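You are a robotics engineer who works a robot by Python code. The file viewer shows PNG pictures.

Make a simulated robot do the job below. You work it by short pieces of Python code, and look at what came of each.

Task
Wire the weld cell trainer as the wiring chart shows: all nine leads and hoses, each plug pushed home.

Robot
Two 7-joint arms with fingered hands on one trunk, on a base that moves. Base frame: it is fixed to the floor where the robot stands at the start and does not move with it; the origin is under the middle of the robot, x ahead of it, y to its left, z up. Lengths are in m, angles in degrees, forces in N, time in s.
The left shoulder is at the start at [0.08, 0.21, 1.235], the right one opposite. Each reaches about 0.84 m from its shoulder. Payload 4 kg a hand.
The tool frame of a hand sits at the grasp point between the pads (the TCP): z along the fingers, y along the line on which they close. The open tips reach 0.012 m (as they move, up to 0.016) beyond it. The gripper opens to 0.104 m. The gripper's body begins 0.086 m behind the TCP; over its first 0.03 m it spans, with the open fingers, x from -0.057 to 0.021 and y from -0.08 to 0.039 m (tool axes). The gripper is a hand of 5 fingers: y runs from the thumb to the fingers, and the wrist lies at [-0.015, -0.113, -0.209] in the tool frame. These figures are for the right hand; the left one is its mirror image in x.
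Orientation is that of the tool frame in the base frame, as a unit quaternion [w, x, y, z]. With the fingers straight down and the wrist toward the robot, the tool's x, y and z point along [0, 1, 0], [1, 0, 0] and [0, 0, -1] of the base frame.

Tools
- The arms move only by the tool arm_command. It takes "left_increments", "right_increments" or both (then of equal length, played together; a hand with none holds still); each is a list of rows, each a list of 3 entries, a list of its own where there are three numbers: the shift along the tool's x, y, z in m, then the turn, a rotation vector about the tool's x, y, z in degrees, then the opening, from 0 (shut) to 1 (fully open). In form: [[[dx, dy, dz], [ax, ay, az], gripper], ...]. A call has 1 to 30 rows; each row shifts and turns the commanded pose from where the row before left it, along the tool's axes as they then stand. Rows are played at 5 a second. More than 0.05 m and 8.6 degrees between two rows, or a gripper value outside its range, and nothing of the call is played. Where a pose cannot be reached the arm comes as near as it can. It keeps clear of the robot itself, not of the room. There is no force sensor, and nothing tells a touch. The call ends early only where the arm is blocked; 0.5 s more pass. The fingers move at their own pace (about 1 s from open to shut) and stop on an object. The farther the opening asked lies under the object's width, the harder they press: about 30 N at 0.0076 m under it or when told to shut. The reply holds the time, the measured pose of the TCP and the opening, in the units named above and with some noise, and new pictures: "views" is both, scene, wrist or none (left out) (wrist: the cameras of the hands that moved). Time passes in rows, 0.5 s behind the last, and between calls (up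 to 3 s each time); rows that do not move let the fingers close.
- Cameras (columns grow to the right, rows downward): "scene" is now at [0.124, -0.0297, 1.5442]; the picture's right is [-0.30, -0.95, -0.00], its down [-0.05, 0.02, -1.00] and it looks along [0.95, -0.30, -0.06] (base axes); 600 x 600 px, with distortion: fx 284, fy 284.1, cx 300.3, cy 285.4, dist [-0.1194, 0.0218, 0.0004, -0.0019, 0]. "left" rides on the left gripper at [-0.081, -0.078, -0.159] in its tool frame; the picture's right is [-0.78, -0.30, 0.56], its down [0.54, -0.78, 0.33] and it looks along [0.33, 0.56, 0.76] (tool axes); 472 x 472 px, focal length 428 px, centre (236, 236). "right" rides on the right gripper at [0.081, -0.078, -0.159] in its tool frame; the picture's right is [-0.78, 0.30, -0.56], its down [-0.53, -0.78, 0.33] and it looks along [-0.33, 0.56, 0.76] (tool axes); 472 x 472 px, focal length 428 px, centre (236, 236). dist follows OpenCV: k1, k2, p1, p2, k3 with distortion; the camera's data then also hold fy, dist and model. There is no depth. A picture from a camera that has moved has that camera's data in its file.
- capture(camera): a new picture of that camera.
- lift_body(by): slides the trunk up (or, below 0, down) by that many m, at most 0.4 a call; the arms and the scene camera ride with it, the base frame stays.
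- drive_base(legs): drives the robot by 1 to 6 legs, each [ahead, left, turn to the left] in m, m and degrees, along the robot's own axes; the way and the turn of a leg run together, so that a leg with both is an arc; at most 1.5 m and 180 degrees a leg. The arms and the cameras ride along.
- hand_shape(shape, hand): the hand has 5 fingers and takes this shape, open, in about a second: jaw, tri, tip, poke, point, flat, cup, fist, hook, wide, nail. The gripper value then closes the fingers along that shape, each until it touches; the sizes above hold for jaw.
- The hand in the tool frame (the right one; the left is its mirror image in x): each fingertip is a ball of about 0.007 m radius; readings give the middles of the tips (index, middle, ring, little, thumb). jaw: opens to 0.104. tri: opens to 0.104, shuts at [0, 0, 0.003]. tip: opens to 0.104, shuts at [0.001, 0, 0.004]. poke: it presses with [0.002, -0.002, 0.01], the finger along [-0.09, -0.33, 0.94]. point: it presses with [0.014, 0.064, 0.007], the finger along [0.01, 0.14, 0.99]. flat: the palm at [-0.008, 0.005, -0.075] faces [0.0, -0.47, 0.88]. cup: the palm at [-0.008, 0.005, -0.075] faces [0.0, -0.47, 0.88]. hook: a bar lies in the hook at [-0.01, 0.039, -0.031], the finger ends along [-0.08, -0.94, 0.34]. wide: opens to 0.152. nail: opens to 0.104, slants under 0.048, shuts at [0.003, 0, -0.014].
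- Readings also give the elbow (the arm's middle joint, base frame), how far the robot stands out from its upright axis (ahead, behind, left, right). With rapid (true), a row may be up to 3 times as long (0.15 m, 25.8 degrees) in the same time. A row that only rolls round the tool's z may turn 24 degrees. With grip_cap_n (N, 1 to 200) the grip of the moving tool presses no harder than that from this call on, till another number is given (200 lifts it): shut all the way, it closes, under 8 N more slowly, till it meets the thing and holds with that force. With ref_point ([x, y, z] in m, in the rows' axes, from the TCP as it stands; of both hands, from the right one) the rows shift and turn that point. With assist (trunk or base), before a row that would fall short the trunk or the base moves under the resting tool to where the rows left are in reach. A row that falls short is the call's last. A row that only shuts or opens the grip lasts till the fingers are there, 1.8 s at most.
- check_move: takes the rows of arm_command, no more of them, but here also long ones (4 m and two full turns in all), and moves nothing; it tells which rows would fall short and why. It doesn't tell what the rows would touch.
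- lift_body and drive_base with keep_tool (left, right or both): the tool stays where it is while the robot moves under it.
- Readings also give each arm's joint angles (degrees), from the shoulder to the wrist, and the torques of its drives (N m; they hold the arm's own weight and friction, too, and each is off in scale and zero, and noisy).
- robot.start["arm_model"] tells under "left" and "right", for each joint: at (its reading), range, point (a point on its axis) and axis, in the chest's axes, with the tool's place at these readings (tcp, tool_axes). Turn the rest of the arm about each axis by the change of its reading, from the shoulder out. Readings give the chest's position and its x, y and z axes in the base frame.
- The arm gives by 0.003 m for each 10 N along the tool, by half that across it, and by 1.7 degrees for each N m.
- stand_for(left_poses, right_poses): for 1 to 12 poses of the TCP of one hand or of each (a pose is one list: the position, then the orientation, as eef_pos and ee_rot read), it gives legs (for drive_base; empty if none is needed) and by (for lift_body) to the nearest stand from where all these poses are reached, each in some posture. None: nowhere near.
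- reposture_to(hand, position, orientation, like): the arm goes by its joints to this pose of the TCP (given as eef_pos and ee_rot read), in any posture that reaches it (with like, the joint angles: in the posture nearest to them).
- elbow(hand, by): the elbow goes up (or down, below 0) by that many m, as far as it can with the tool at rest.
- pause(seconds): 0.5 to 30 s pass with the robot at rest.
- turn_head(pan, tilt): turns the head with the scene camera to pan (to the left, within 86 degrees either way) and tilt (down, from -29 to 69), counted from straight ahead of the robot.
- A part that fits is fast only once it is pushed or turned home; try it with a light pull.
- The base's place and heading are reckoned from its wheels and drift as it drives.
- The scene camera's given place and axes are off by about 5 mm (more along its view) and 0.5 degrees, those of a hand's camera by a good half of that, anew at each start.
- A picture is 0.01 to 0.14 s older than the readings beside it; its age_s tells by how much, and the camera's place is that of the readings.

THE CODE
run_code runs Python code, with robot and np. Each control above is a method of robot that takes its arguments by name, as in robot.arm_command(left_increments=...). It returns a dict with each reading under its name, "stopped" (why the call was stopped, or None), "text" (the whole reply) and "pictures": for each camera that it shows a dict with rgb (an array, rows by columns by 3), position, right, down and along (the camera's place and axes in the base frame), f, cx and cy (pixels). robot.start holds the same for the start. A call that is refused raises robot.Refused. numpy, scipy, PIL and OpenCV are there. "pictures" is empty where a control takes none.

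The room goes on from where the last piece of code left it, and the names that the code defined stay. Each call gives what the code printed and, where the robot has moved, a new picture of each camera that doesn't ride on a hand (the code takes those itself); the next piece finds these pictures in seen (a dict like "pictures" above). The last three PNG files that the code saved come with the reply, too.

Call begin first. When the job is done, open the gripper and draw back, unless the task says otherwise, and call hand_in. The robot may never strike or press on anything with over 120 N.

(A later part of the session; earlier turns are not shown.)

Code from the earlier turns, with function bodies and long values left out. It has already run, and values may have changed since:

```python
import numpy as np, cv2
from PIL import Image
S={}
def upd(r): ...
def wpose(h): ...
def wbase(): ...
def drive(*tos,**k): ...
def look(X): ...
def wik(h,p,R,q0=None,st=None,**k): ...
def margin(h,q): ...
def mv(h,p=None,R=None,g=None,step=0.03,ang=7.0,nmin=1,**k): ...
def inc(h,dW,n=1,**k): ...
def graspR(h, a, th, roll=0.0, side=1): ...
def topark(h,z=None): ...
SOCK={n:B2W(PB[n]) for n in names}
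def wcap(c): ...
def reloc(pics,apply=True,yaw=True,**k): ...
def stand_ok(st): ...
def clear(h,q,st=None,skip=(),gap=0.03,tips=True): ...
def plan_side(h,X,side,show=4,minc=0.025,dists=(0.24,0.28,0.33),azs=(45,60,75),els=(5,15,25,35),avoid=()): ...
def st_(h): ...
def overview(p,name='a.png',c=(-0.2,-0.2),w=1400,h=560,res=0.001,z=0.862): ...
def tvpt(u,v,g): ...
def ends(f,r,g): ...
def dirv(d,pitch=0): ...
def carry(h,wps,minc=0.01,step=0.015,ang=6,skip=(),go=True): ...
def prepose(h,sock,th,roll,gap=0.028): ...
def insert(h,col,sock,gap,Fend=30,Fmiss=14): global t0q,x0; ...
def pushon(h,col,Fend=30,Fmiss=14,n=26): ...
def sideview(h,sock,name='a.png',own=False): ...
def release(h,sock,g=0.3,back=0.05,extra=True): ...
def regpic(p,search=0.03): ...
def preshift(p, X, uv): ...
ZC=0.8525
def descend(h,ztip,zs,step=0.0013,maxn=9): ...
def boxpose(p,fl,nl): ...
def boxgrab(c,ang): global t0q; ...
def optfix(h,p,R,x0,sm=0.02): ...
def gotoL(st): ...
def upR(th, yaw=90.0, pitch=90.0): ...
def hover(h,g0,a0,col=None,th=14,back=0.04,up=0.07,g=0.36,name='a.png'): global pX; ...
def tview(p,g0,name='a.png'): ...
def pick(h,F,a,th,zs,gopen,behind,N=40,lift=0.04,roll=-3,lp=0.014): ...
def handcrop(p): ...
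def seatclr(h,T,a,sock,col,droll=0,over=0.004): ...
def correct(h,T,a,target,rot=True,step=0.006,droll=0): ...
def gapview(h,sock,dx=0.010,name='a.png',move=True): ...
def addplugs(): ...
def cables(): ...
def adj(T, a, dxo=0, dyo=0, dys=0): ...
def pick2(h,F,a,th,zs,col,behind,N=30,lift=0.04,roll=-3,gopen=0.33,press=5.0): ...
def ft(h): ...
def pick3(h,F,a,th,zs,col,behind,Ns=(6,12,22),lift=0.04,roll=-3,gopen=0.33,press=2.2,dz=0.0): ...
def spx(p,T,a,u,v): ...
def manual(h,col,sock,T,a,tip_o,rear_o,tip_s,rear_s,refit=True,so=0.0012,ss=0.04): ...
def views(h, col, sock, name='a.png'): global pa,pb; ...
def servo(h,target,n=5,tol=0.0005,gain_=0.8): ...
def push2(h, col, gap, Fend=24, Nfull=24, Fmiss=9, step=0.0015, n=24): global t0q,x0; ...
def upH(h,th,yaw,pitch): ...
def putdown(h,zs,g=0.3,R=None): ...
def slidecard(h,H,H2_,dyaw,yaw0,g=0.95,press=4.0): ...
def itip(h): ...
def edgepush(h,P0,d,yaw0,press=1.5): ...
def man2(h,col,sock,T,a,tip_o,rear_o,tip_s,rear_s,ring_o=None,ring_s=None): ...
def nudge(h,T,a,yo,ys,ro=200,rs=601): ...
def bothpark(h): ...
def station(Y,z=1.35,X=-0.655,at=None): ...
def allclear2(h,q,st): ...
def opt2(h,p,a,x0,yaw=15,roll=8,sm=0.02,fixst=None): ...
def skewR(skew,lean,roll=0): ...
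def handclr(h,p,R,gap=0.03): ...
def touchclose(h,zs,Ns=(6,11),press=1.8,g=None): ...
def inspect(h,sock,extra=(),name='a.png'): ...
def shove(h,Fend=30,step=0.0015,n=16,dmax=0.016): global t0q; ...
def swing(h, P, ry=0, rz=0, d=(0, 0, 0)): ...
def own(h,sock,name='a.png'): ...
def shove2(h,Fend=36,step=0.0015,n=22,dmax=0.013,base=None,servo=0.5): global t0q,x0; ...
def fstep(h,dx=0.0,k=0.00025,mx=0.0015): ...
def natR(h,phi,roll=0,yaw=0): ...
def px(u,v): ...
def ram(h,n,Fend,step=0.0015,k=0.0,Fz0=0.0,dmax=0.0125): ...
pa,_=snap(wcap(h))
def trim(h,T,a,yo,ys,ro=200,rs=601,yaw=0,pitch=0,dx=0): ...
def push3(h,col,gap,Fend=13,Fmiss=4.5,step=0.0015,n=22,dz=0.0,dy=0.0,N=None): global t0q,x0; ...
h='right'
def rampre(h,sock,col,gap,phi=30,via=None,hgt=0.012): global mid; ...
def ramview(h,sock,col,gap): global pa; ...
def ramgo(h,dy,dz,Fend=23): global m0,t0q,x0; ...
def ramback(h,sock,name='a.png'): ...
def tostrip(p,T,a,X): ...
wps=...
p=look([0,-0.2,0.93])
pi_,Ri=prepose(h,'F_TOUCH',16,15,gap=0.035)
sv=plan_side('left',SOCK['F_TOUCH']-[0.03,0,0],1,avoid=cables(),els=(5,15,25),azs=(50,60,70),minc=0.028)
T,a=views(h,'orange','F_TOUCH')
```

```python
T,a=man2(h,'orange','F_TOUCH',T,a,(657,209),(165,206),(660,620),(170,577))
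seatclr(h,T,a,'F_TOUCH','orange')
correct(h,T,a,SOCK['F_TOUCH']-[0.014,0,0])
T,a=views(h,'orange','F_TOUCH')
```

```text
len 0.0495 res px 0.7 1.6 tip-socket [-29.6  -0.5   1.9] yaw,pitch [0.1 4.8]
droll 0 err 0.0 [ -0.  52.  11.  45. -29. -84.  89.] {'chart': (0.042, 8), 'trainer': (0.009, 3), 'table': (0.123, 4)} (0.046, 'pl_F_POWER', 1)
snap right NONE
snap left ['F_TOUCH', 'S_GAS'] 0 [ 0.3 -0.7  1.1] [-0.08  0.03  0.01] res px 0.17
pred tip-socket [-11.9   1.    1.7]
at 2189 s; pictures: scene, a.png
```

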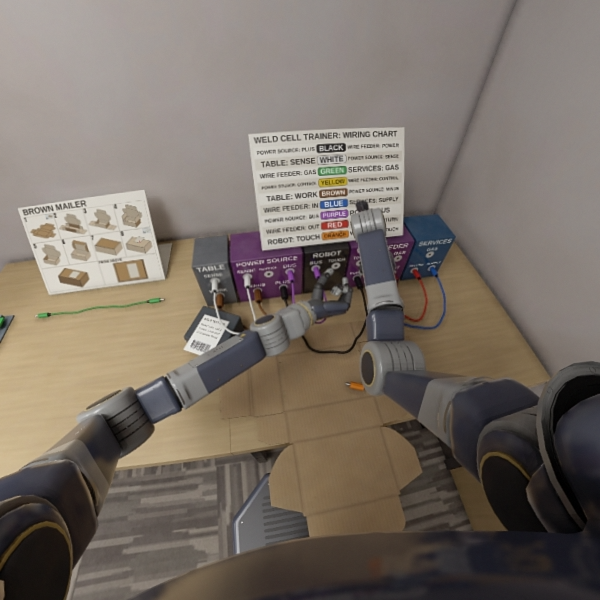

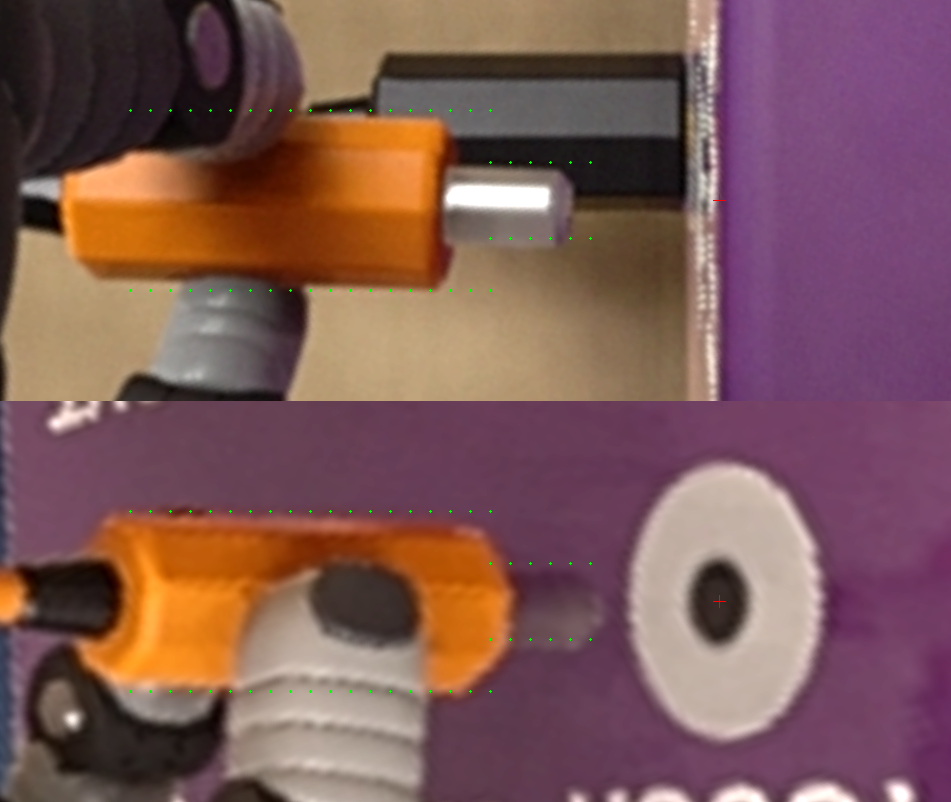

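```python
c,r,t=tostrip(pa,T,a,SOCK['F_POWER']-[0.008,0,0]); ro=200+(130.5-r)/t; print(c,r,t,ro)
trim(h,T,a,207,611,ro=ro,rs=602,yaw=-1.0,pitch=1.6); inc(h,[0.0095,0,0],3)
T,a=views(h,'orange','F_TOUCH'); print(tostrip(pa,T,a,SOCK['F_POWER']-[0.035,0,0]))
```

```text
646.5 136.3 0.73 192.05479452054794
off [ 0.   -1.41  0.78]
snap right NONE
snap left ['F_TOUCH', 'S_GAS'] 0 [ 0.3 -0.7  1.1] [-0.08  0.03  0.01] res px 0.17
pred tip-socket [-2.3  4.2 -1.2]
(np.float64(393.0), np.float64(129.1), np.float64(0.73))
at 2191 s; pictures: scene, a.png
```

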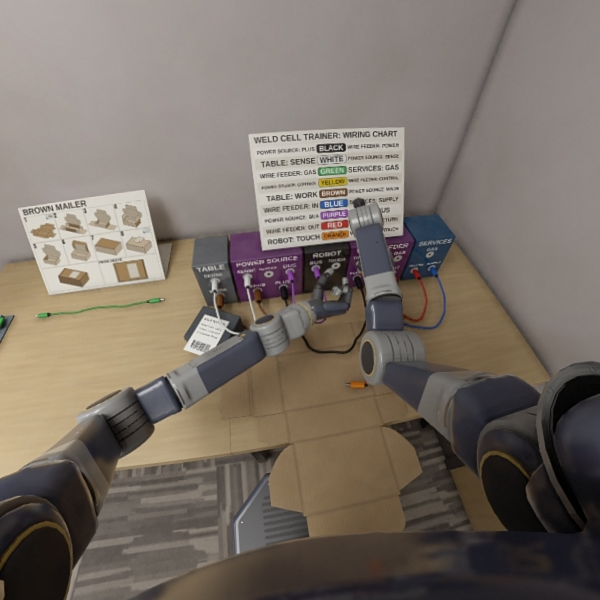

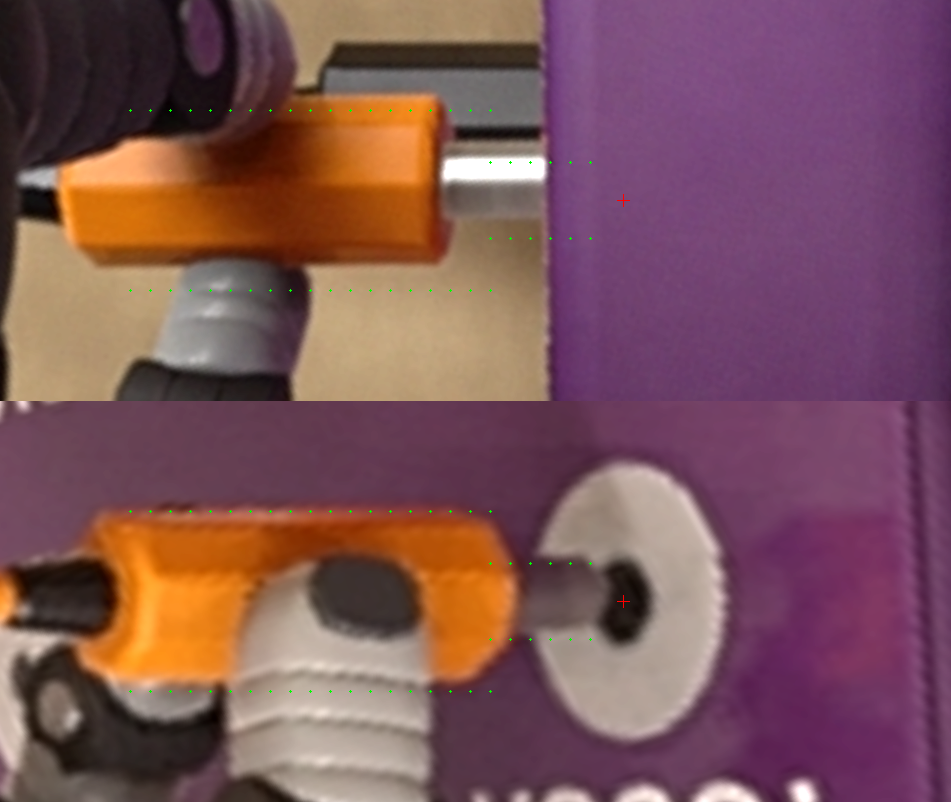

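```python
inc(h,[0,-0.0008,0.0004])
ok=push3(h,'orange',0.003,Fend=16,N=20)
sideview(h,'F_TOUCH')
```

```text
-2:-1.5|1,-0,-0  0:-1.2|1,-0,-0  2:1.3|1,0,-0  3:2.5|1,0,0  5:2.6|2,0,-0  6:3.9|3,1,-0  8:7.7|2,1,0  GRIP  9:8.1|2,1,1  10:8.6|4,1,-0  12:9.6|7,0,-0  13:10.9|8,1,0  15:10.7|10,0,-1  16:12.4|11,1,-0  18:13.9|9,-0,-0  20:14.0|10,-0,0  21:14.3|14,-1,-1  23:16.3|15,-1,-0
[[1.0, 10.0, 4.0], [-7.9, -1.6, -58.7], [-1.3, -14.0, 2.8]]
at 2202 s; pictures: scene, a.png
```

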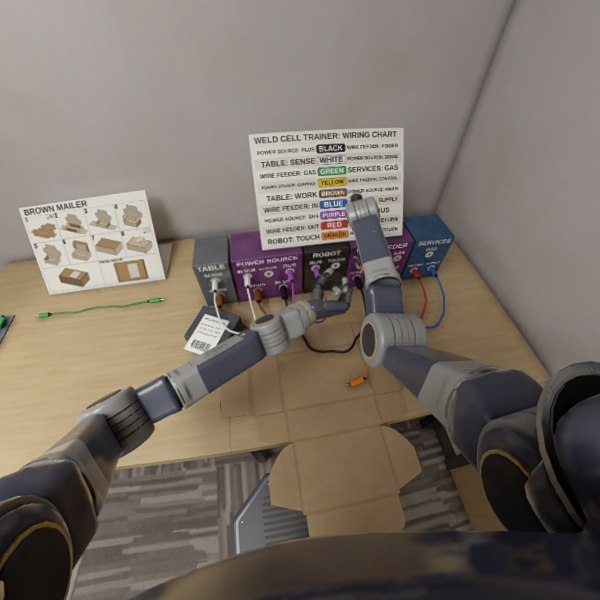

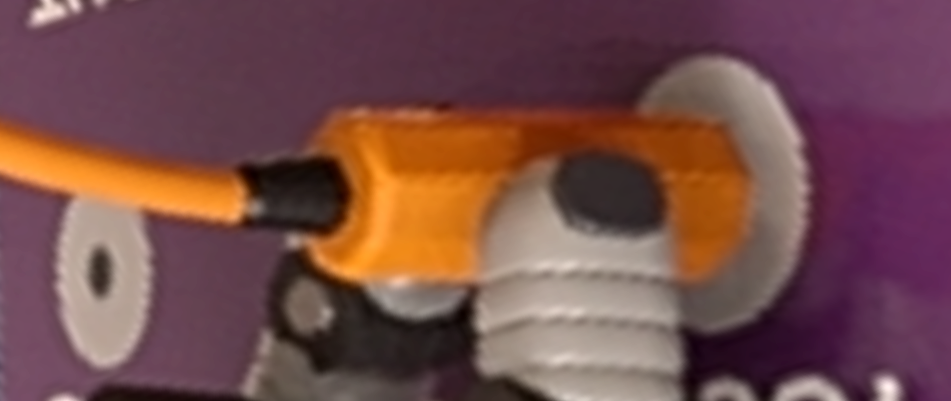

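```python
release(h,'F_TOUCH',g=0.28,back=0.025); addplugs()
```

```text
d [14.5 -1.  -0.3] F [10.6 -0.6 -1.1] plug dir [ 1.  -2.1] thumb [-0.0004, -0.0144, 0.0034]
  d [14.7 -1.  -1.5] F [ 6.6 -0.7 -0.5] plug dir [ 1.1 -1.9] thumb [0.0011, -0.0137, 0.0023]
  d [14.2 -0.8 -1.3] F [ 3.2 -0.2  0.9] plug dir [ 1.2 -1.6] thumb [0.0011, -0.0137, 0.0023]
  d [14.1 -1.  -1. ] F [ 1.2 -0.   1. ] plug dir [ 1.2 -1.5] thumb [0.0014, -0.0149, 0.0033]
snap right NONE
at 2208 s; pictures: scene, a.png
```

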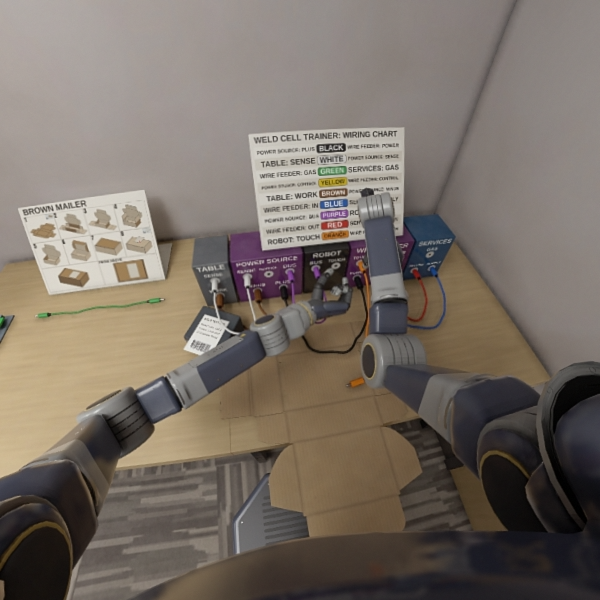

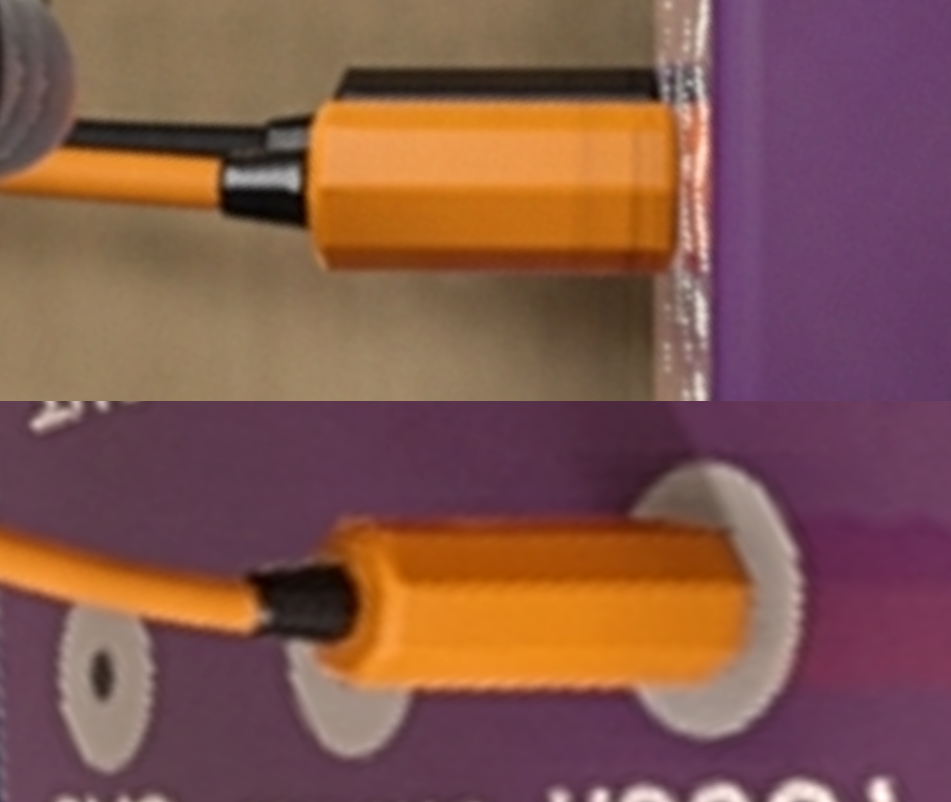

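```python
bothpark(h)
p=station(-0.03,1.35,-0.657,at=(-0.2,-0.3))
```

```text
path left err 0.1532 clear (0.057, 'other', 15) margin 1 q [106. -26. -97. 119. -24. -82. -18.]
left [10.7, 29.5, -0.9, 105.9, 0.1, -92.1, 0.4] [-0.1159  0.1871  1.1088]
path right err 0.0 clear (0.081, 'pl_F_TOUCH', 0) margin 10 q [ 10.  30.  -0. 105.   0. -92.   0.]
base [-0.7187 -0.0304  0.0239]
base [-0.656  -0.0306  0.3239]
reloc n 6 d [ 0.4  0.1 -0.3] yaw 0.04 rms px 0.09
base [-0.6567 -0.0303  0.2815] 0.021
at 2224 s; pictures: scene, a.png
```

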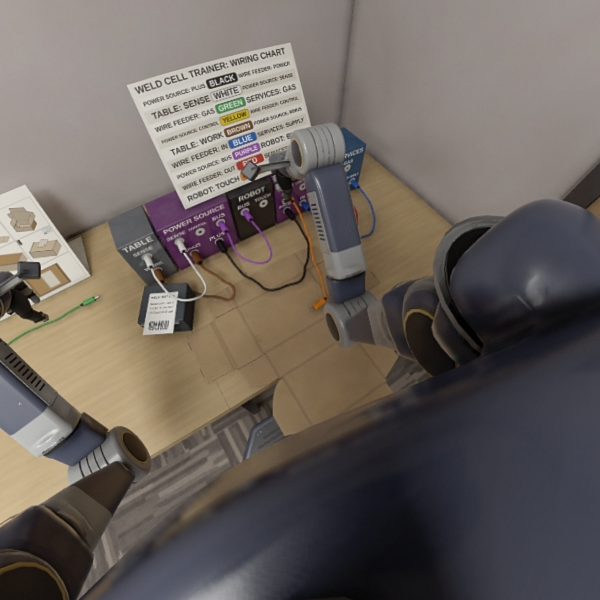

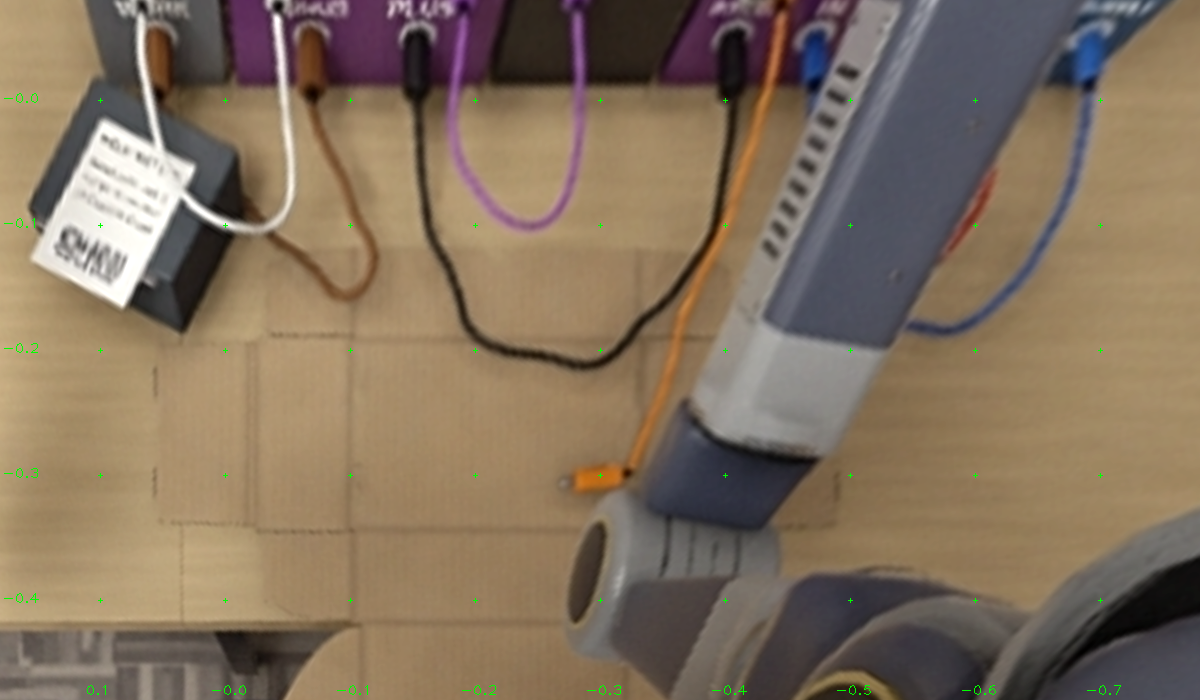

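```python
g0=np.array([-0.303,-0.297,ZC+0.0083]); hover(h,g0,dirv(98),th=20,g=0.33)
```

```text
path right err 0.0 clear (0.066, 'table', 1) margin 24 q [ 30.  -1.  18. 101.  41. -91. -45.]
at 2227 s; pictures: scene, a.png
```

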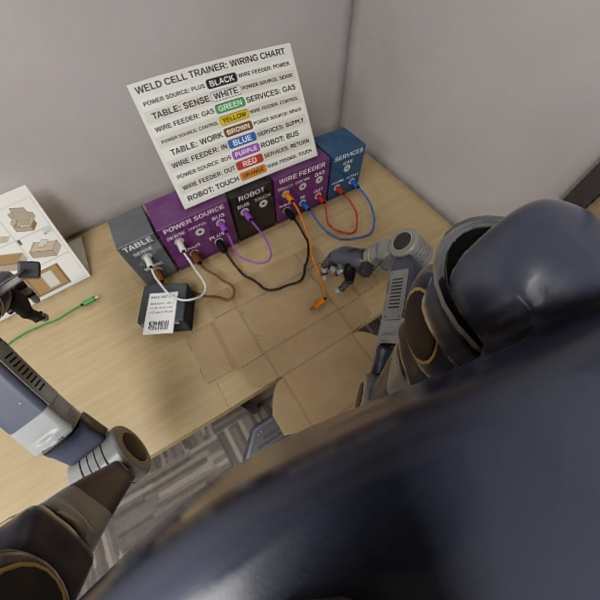

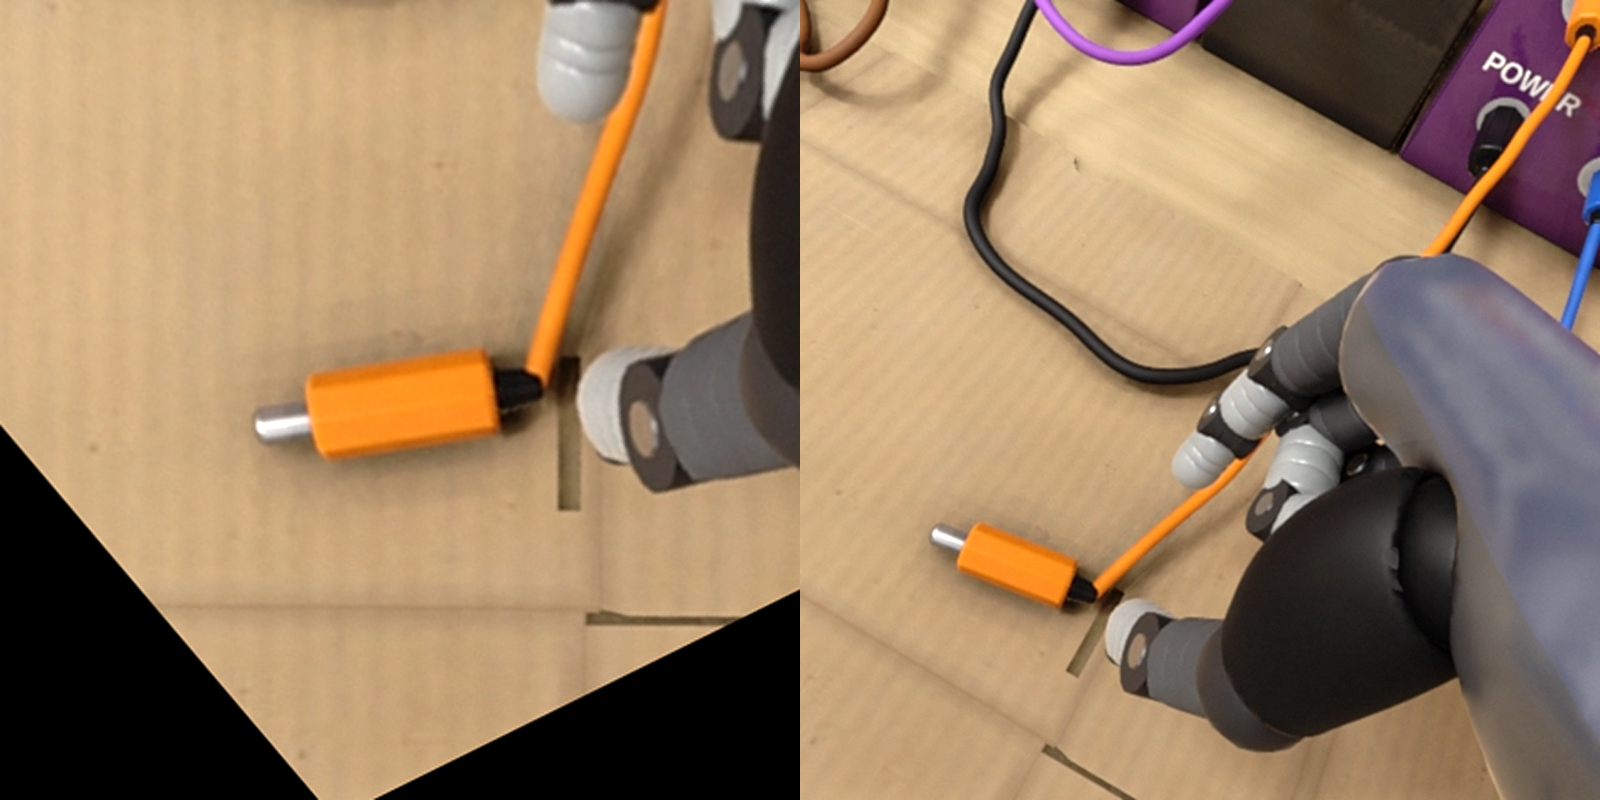

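```python
F_,a_=ends((312,417),(494,390),g0)
pick3(h,F_,a_,20,ZC,'orange',0.020,Ns=(6,11),press=1.8,roll=-1,gopen=0.3,lift=0.03)
```

```text
front [-0.3065 -0.2795  0.8608] len 0.0368 dir 98.4
path right err 0.0 clear (0.209, 'pl_F_TOUCH', 7) margin 27 q [ 27.  -9.  15. 101.  43. -82. -46.]
0.8667|-1.3 0.8662|-1.9 0.8656|-0.5 0.8651|-1.6 0.8628|-1.1 0.8626|-1.1 0.8629|-4.2 0.8628|-4.8 0.8628|-8.4 tips [0.8628 0.9062 0.8629]
6 0.0085 [[1.1, 9.7, 4.0], [-8.4, -2.6, -56.8], [0.8, -16.3, 3.4]] [0.8637 0.9172 0.8637] [ 4.2  2.2 -9. ]
11 0.0081 [[2.1, 7.5, 3.6], [-8.0, -1.7, -57.8], [0.8, -16.3, 3.4]] [0.8642 0.9181 0.8635] [ 4.   2.1 -8.8]
lifted 0.0069 [[1.4, 10.9, 5.5], [-8.0, -1.7, -57.8], [2.0, -15.9, 3.1]]
at 2240 s; pictures: scene, a.png
```

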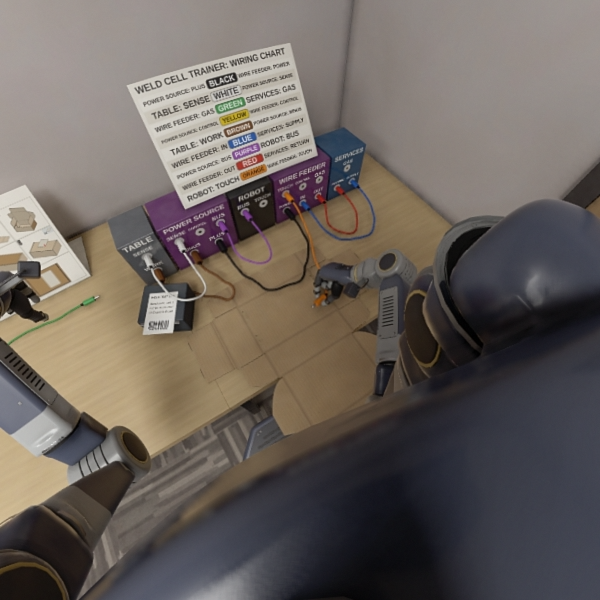

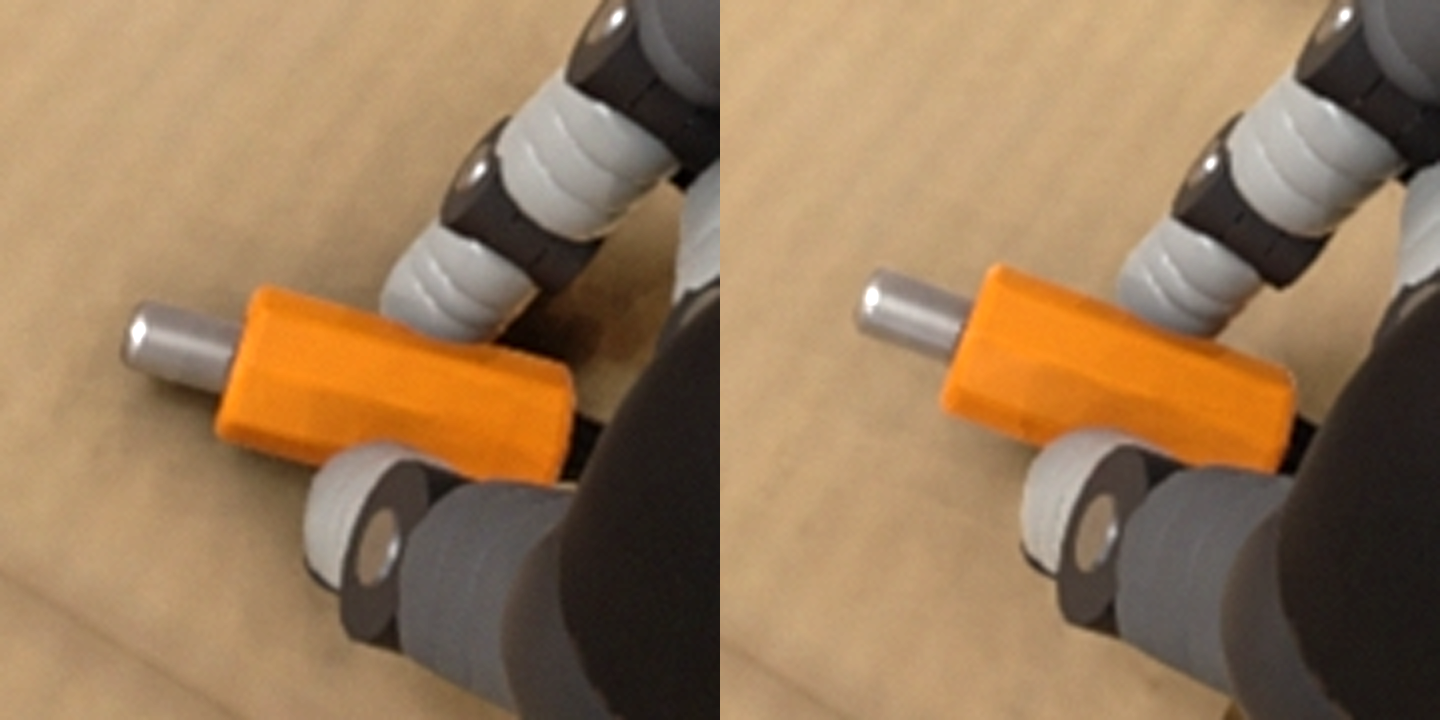

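```python
pi_,Ri=prepose(h,'R_TOUCH',20,12,gap=0.035)
wps=[(np.array([-0.25,-0.29,0.92]),graspR(h,dirv(80),20,0)),(np.array([-0.17,-0.295,0.96]),graspR(h,dirv(40),20,6)),(pi_+[-0.035,0,0.006],Ri),(pi_,Ri)]
carry(h,wps,skip=('table','card'),step=0.012,ang=5)
print(ft(h))
sv=plan_side('left',SOCK['R_TOUCH']-[0.03,0,0],1,avoid=cables(),els=(5,15,25),azs=(50,60),minc=0.028)
Image.fromarray(handcrop(wcap(h))).save('a.png')
```

```text
path right err 0.0001 clear (0.02, 'pl_F_TOUCH', 3) margin 24 q [  5.  34.  -7.  70. -22. -87.  98.]
end err [-0.1 -1.9 -0. ] 0.2 width 0.007 [3.8, 34.0, -5.3, 70.4, -23.2, -87.5, 97.6]
[[1.4, 10.9, 5.5], [-8.0, -1.7, -57.8], [1.0, -16.0, 2.6]]
4.42 (0.33, 60, 5, 160) [ 14.  40. -83.  72.   9.   1. -95.] (0.04, 'other', 1)
4.45 (0.33, 60, 5, -180) [-66.  20.  45.  70.  68. -34. 128.] (0.046, 'other', 1)
4.52 (0.33, 60, 5, 140) [  15.   55.  -99.   70.   73.   10. -119.] (0.044, 'other', 12)
4.52 (0.33, 50, 5, 160) [  0.  26. -63.  74. -33. -11. -69.] (0.03, 'other', 1)
at 2246 s; pictures: scene, a.png
```

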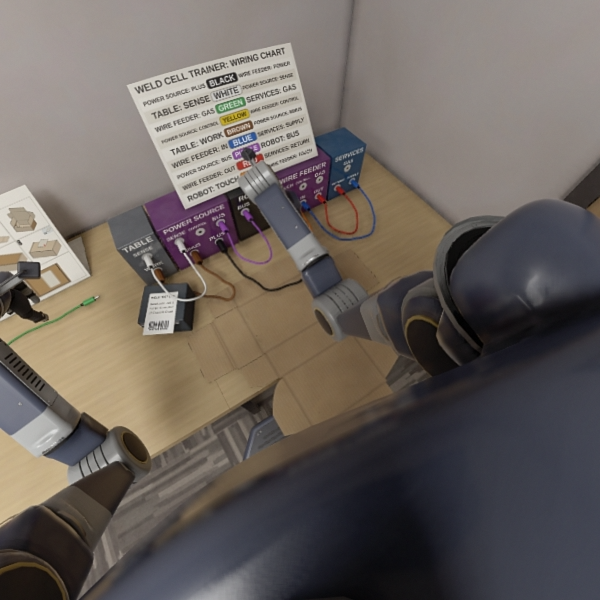

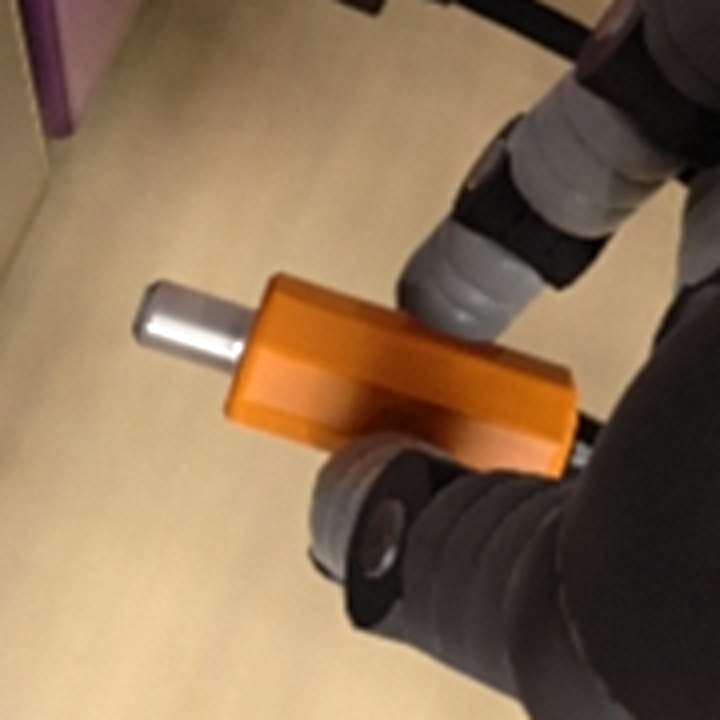

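```python
sv=plan_side('left',SOCK['R_TOUCH']-[0.03,0,0],1,avoid=cables(),els=(16,22),azs=(52,60),minc=0.028)
mv('left',sv[0][4],sv[0][5],g=0.3)
T,a=views(h,'orange','R_TOUCH')
```

```text
4.78 (0.33, 60, 16, 100) [  -3.   41.  -37.   62.   72.  -37. -116.] (0.034, 'trainer', 2)
4.84 (0.33, 52, 16, 80) [ -4.  35. -35.  66.  61. -30. -88.] (0.045, 'trainer', 1)
4.98 (0.33, 52, 22, 60) [ -8.  38. -25.  61.  56. -38. -69.] (0.033, 'trainer', 1)
4.99 (0.33, 52, 22, 80) [ -7.  40. -32.  65.  50. -38. -77.] (0.034, 'other', 13)
snap right ['R_TOUCH', 'F_CTRL'] 2 [ 3.3 -0.7  0.1] [-0.01 -0.01  0.08] res px 0.1
snap left ['R_BUS', 'R_TOUCH', 'F_TOUCH'] 0 [ 0.5 -0.3  0.4] [-0.03 -0.    0.01] res px 0.08
pred tip-socket [-35.1  -2.7   0.1]
at 2250 s; pictures: scene, a.png
```

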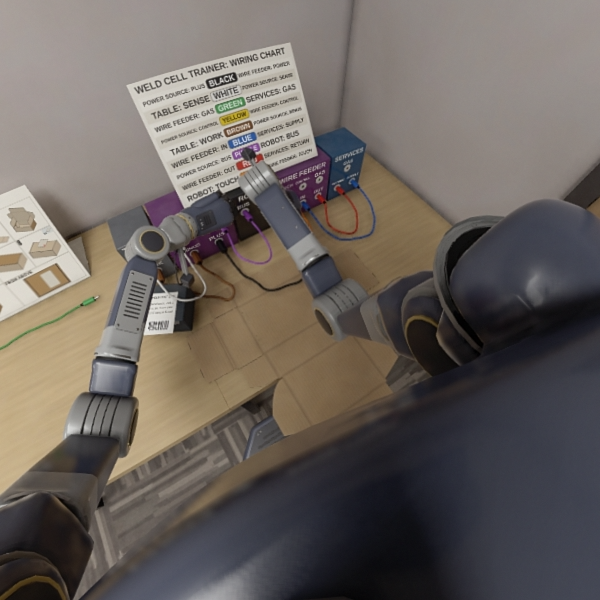

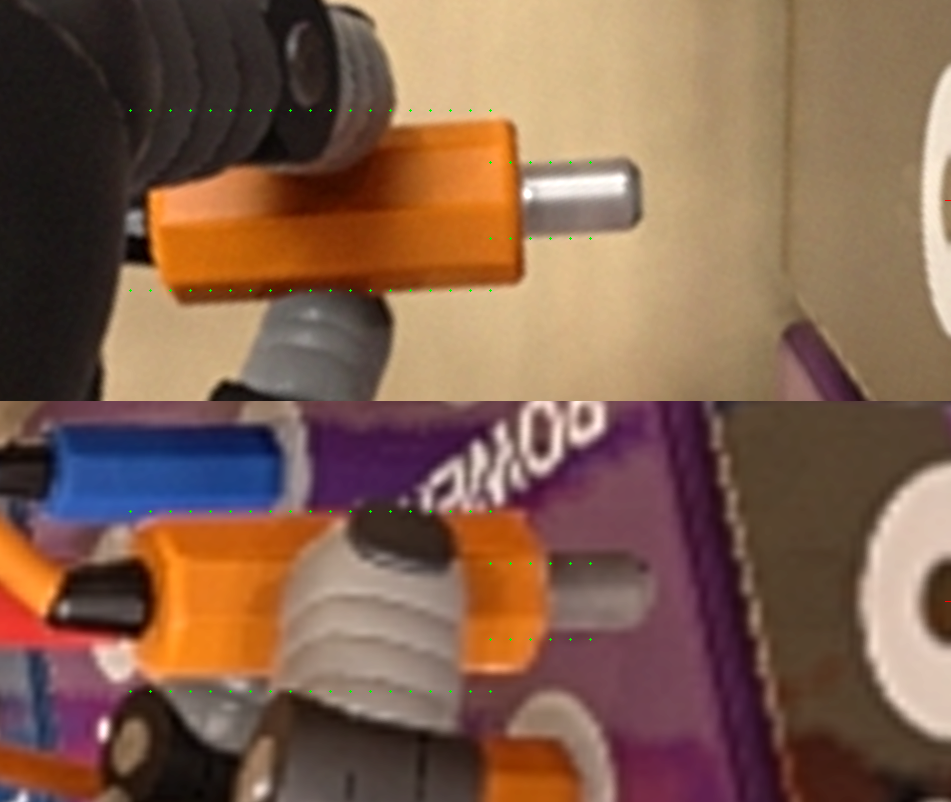

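```python
T,a=man2(h,'orange','R_TOUCH',T,a,(641,192),(155,222),(645,590),(150,598))
seatclr(h,T,a,'R_TOUCH','orange')
correct(h,T,a,SOCK['R_TOUCH']-[0.010,0,0])
T,a=views(h,'orange','R_TOUCH')
```

```text
len 0.0487 res px 0.2 0.9 tip-socket [-30.9   0.7  -0.9] yaw,pitch [3.4 0. ]
droll 0 err 0.0 [  2.  44.  -5.  54. -24. -84. 104.] {'chart': (0.047, 8), 'trainer': (0.012, 3), 'table': (0.122, 4)} (0.012, 'other', 25)
snap right NONE
snap left ['R_BUS', 'R_TOUCH'] 0 [0.4 0.1 0.4] [-0.02 -0.01  0.  ] res px 0.06
pred tip-socket [-9.4  1.8 -0.6]
at 2252 s; pictures: scene, a.png
```

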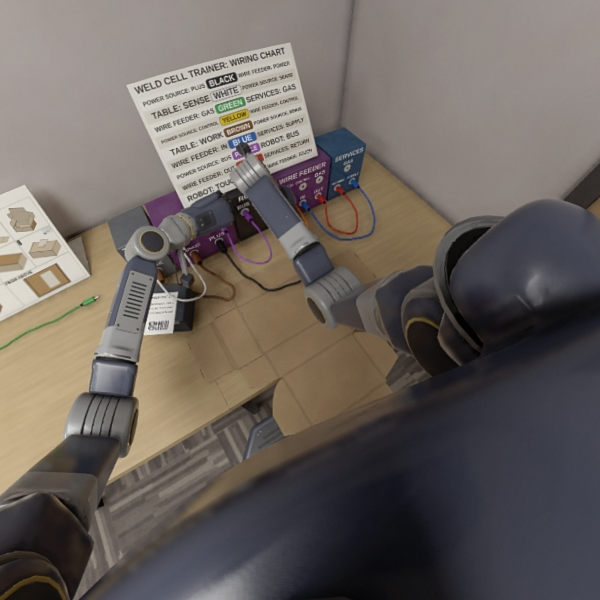

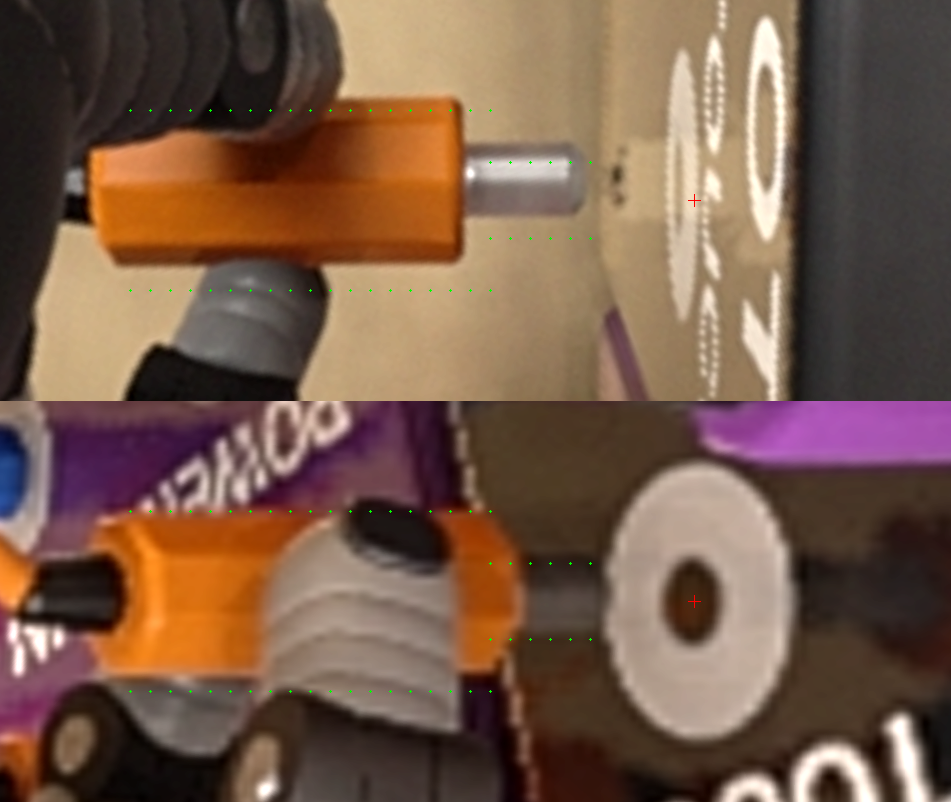

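```python
trim(h,T,a,179,592,ro=185,rs=601); inc('left',[-0.012,0.022,0.005],2); inc(h,[0.0068,0,0],2)
T,a=views(h,'orange','R_TOUCH'); print(clear(h,S[h+'_joint angles'],skip=('trainer','chart')))
```

```text
off [ 0.    0.47 -0.79]
snap right NONE
snap left ['R_BUS', 'R_TOUCH'] 0 [ 0.2 -0.7  1.1] [-0.01 -0.03  0.01] res px 0.13
pred tip-socket [-2.3  0.4  0.4]
(0.021, 'pl_F_TOUCH', 3)
at 2254 s; pictures: scene, a.png
```

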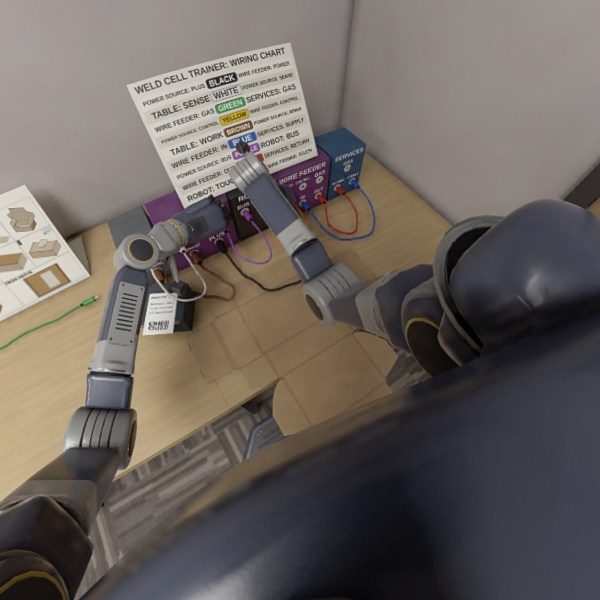

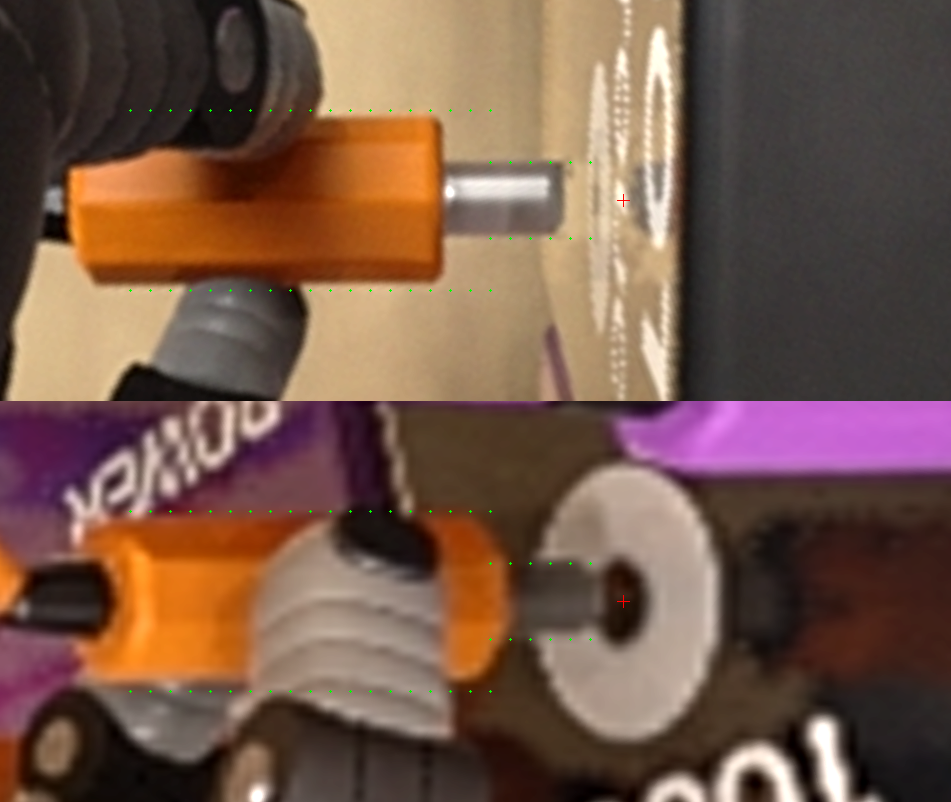

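```python
ok=push3(h,'orange',0.0035,Fend=16,N=20,dz=0.0002)
sideview(h,'R_TOUCH')
```

```text
-2:-2.5|0,0,0  -0:-0.5|0,0,0  1:0.1|1,0,0  2:1.9|2,-0,-0  4:2.8|3,0,0  6:4.1|4,0,0  7:5.9|3,0,1  8:6.8|5,-0,-0  GRIP  10:7.8|5,-1,-0  11:9.9|7,-1,-1  13:9.4|9,-0,-1  14:10.0|11,-1,-1  16:13.8|8,-0,-0  17:13.6|10,-1,-1  19:13.8|12,-1,-1  20:14.2|15,-2,-2  22:14.0|16,-2,-1
[[1.3, 8.6, 5.5], [-8.3, -3.0, -59.5], [-0.8, -15.5, 3.3]]
at 2263 s; pictures: scene, a.png
```

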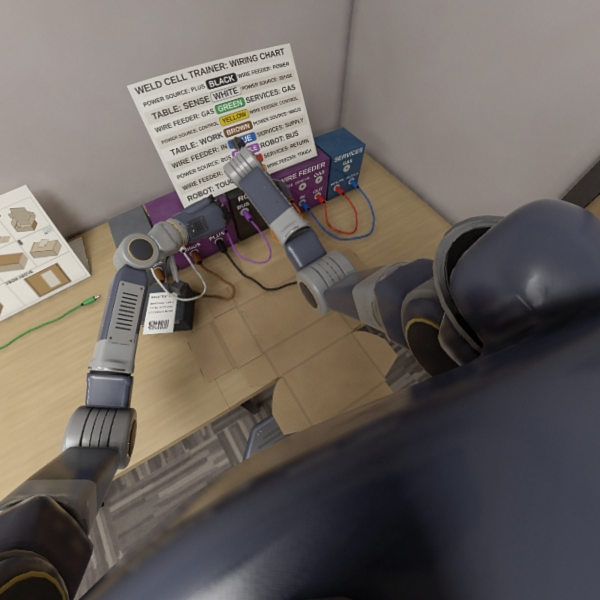

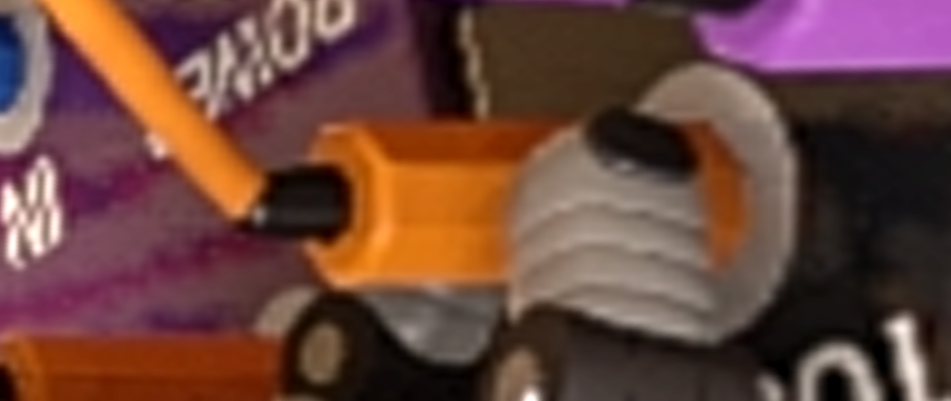

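```python
release(h,'R_TOUCH',g=0.28,back=0.012); addplugs()
```

```text
d [13.8  1.4 -0.2] F [10.3 -1.3 -0.5] plug dir [ 0.1 -0.3] thumb [-0.0005, -0.0148, 0.0025]
  d [13.2  1.4 -0.3] F [ 6.5 -1.3 -0.4] plug dir [ 0.1 -0.3] thumb [-0.0005, -0.0148, 0.0025]
  d [13.7  0.5  0.1] F [ 2.5 -1.   1.8] plug dir [ 0.1 -0.2] thumb [0.0006, -0.015, 0.0033]
snap right NONE
at 2269 s; pictures: scene, a.png
```

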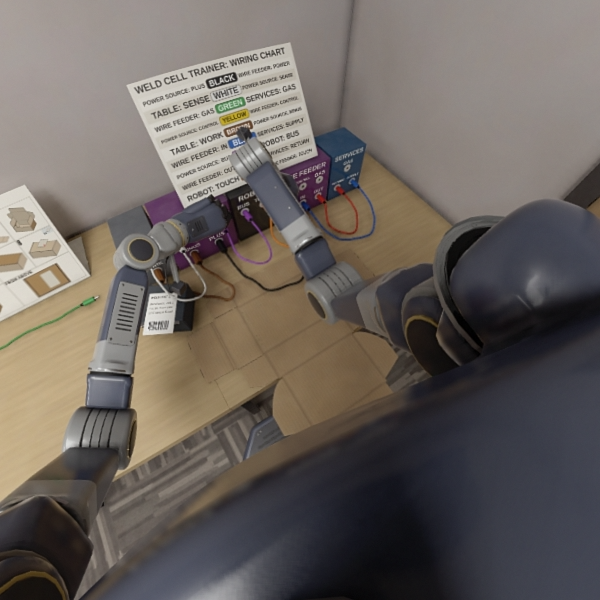

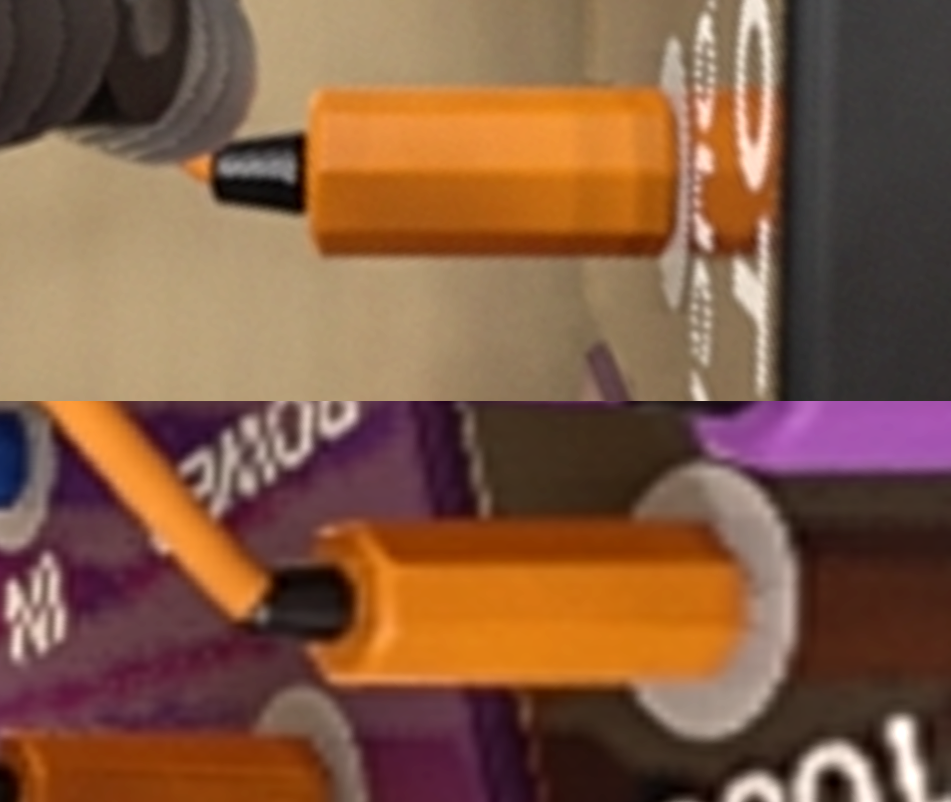

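```python
inc('left',[-0.06,0.05,0.06],3); inc(h,[-0.05,0.0,0.05],3); topark('left'); topark(h)
R=graspR('right',dirv(90),10,-3); g=np.array([0.064,0.642,0.862]); out=[]
for X in (-0.655,-0.62,-0.58):
  for Y in (0.55,0.6,0.65):
    for hd in (0,10,20):
      for z in (1.25,1.3,1.35):
        st=(X,Y,hd,z)
        if stand_ok(st)<0.04: continue
        q,e=wik('right',g,R,[0,50,0,40,0,-50,20],st,it=60)
        if e>1e-3: continue
        out.append((round(margin('right',q)),st,q.round(0),clear('right',q,st,skip=('table',)),clear('left',S['left_joint angles'],st),round(stand_ok(st),3)))
out.sort(key=lambda t:-min(t[0],35)-300*min(t[4][0],0.08)-200*min(t[5],0.08))
for o in out[:8]: print(o)
```

```text
path left err 0.0 clear (0.105, 'other', 12) margin 23 q [ 18.  30. -10. 105.   3. -92.   4.]
path right err 0.0 clear (0.08, 'pl_R_TOUCH', 0) margin 12 q [ 23.  31. -17. 105.   5. -92.   7.]
right [10.2, 29.8, -0.4, 105.6, 0.0, -92.2, 0.0] [-0.1134 -0.3028  1.1098]
(39, (-0.655, 0.55, 20, 1.3), array([ -5.,  44.,  -2.,  41., -11., -45.,  35.]), (0.055, 'sign', 4), (0.123, 'levers', 2), 0.17)
(54, (-0.655, 0.6, 20, 1.25), array([  1.,  40.,  -1.,  56.,  -6., -55.,  25.]), (0.055, 'sign', 4), (0.1, 'levers', 2), 0.135)
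(46, (-0.655, 0.6, 20, 1.3), array([  0.,  39.,  -1.,  48.,  -7., -46.,  26.]), (0.055, 'sign', 4), (0.14, 'levers', 2), 0.135)
(35, (-0.655, 0.6, 20, 1.35), array([  0.,  40.,  -1.,  37.,  -8., -36.,  28.]), (0.055, 'sign', 4), (0.176, 'levers', 46), 0.135)
(37, (-0.655, 0.65, 10, 1.3), array([ -5.,  44.,  -2.,  39.,  -2., -43.,  22.]), (0.055, 'sign', 4), (0.103, 'levers', 46), 0.104)
(58, (-0.655, 0.65, 20, 1.25), array([  6.,  37.,   0.,  61.,  -2., -57.,  17.]), (0.055, 'sign', 4), (0.126, 'table', 46), 0.104)
(51, (-0.655, 0.65, 20, 1.3), array([  6.,  36.,   0.,  53.,  -2., -48.,  18.]), (0.055, 'sign', 4), (0.147, 'levers', 46), 0.104)
(41, (-0.655, 0.65, 20, 1.35), array([  6.,  36.,   0.,  43.,  -2., -38.,  18.]), (0.055, 'sign', 4), (0.176, 'levers', 46), 0.104)
at 2279 s; pictures: scene
```

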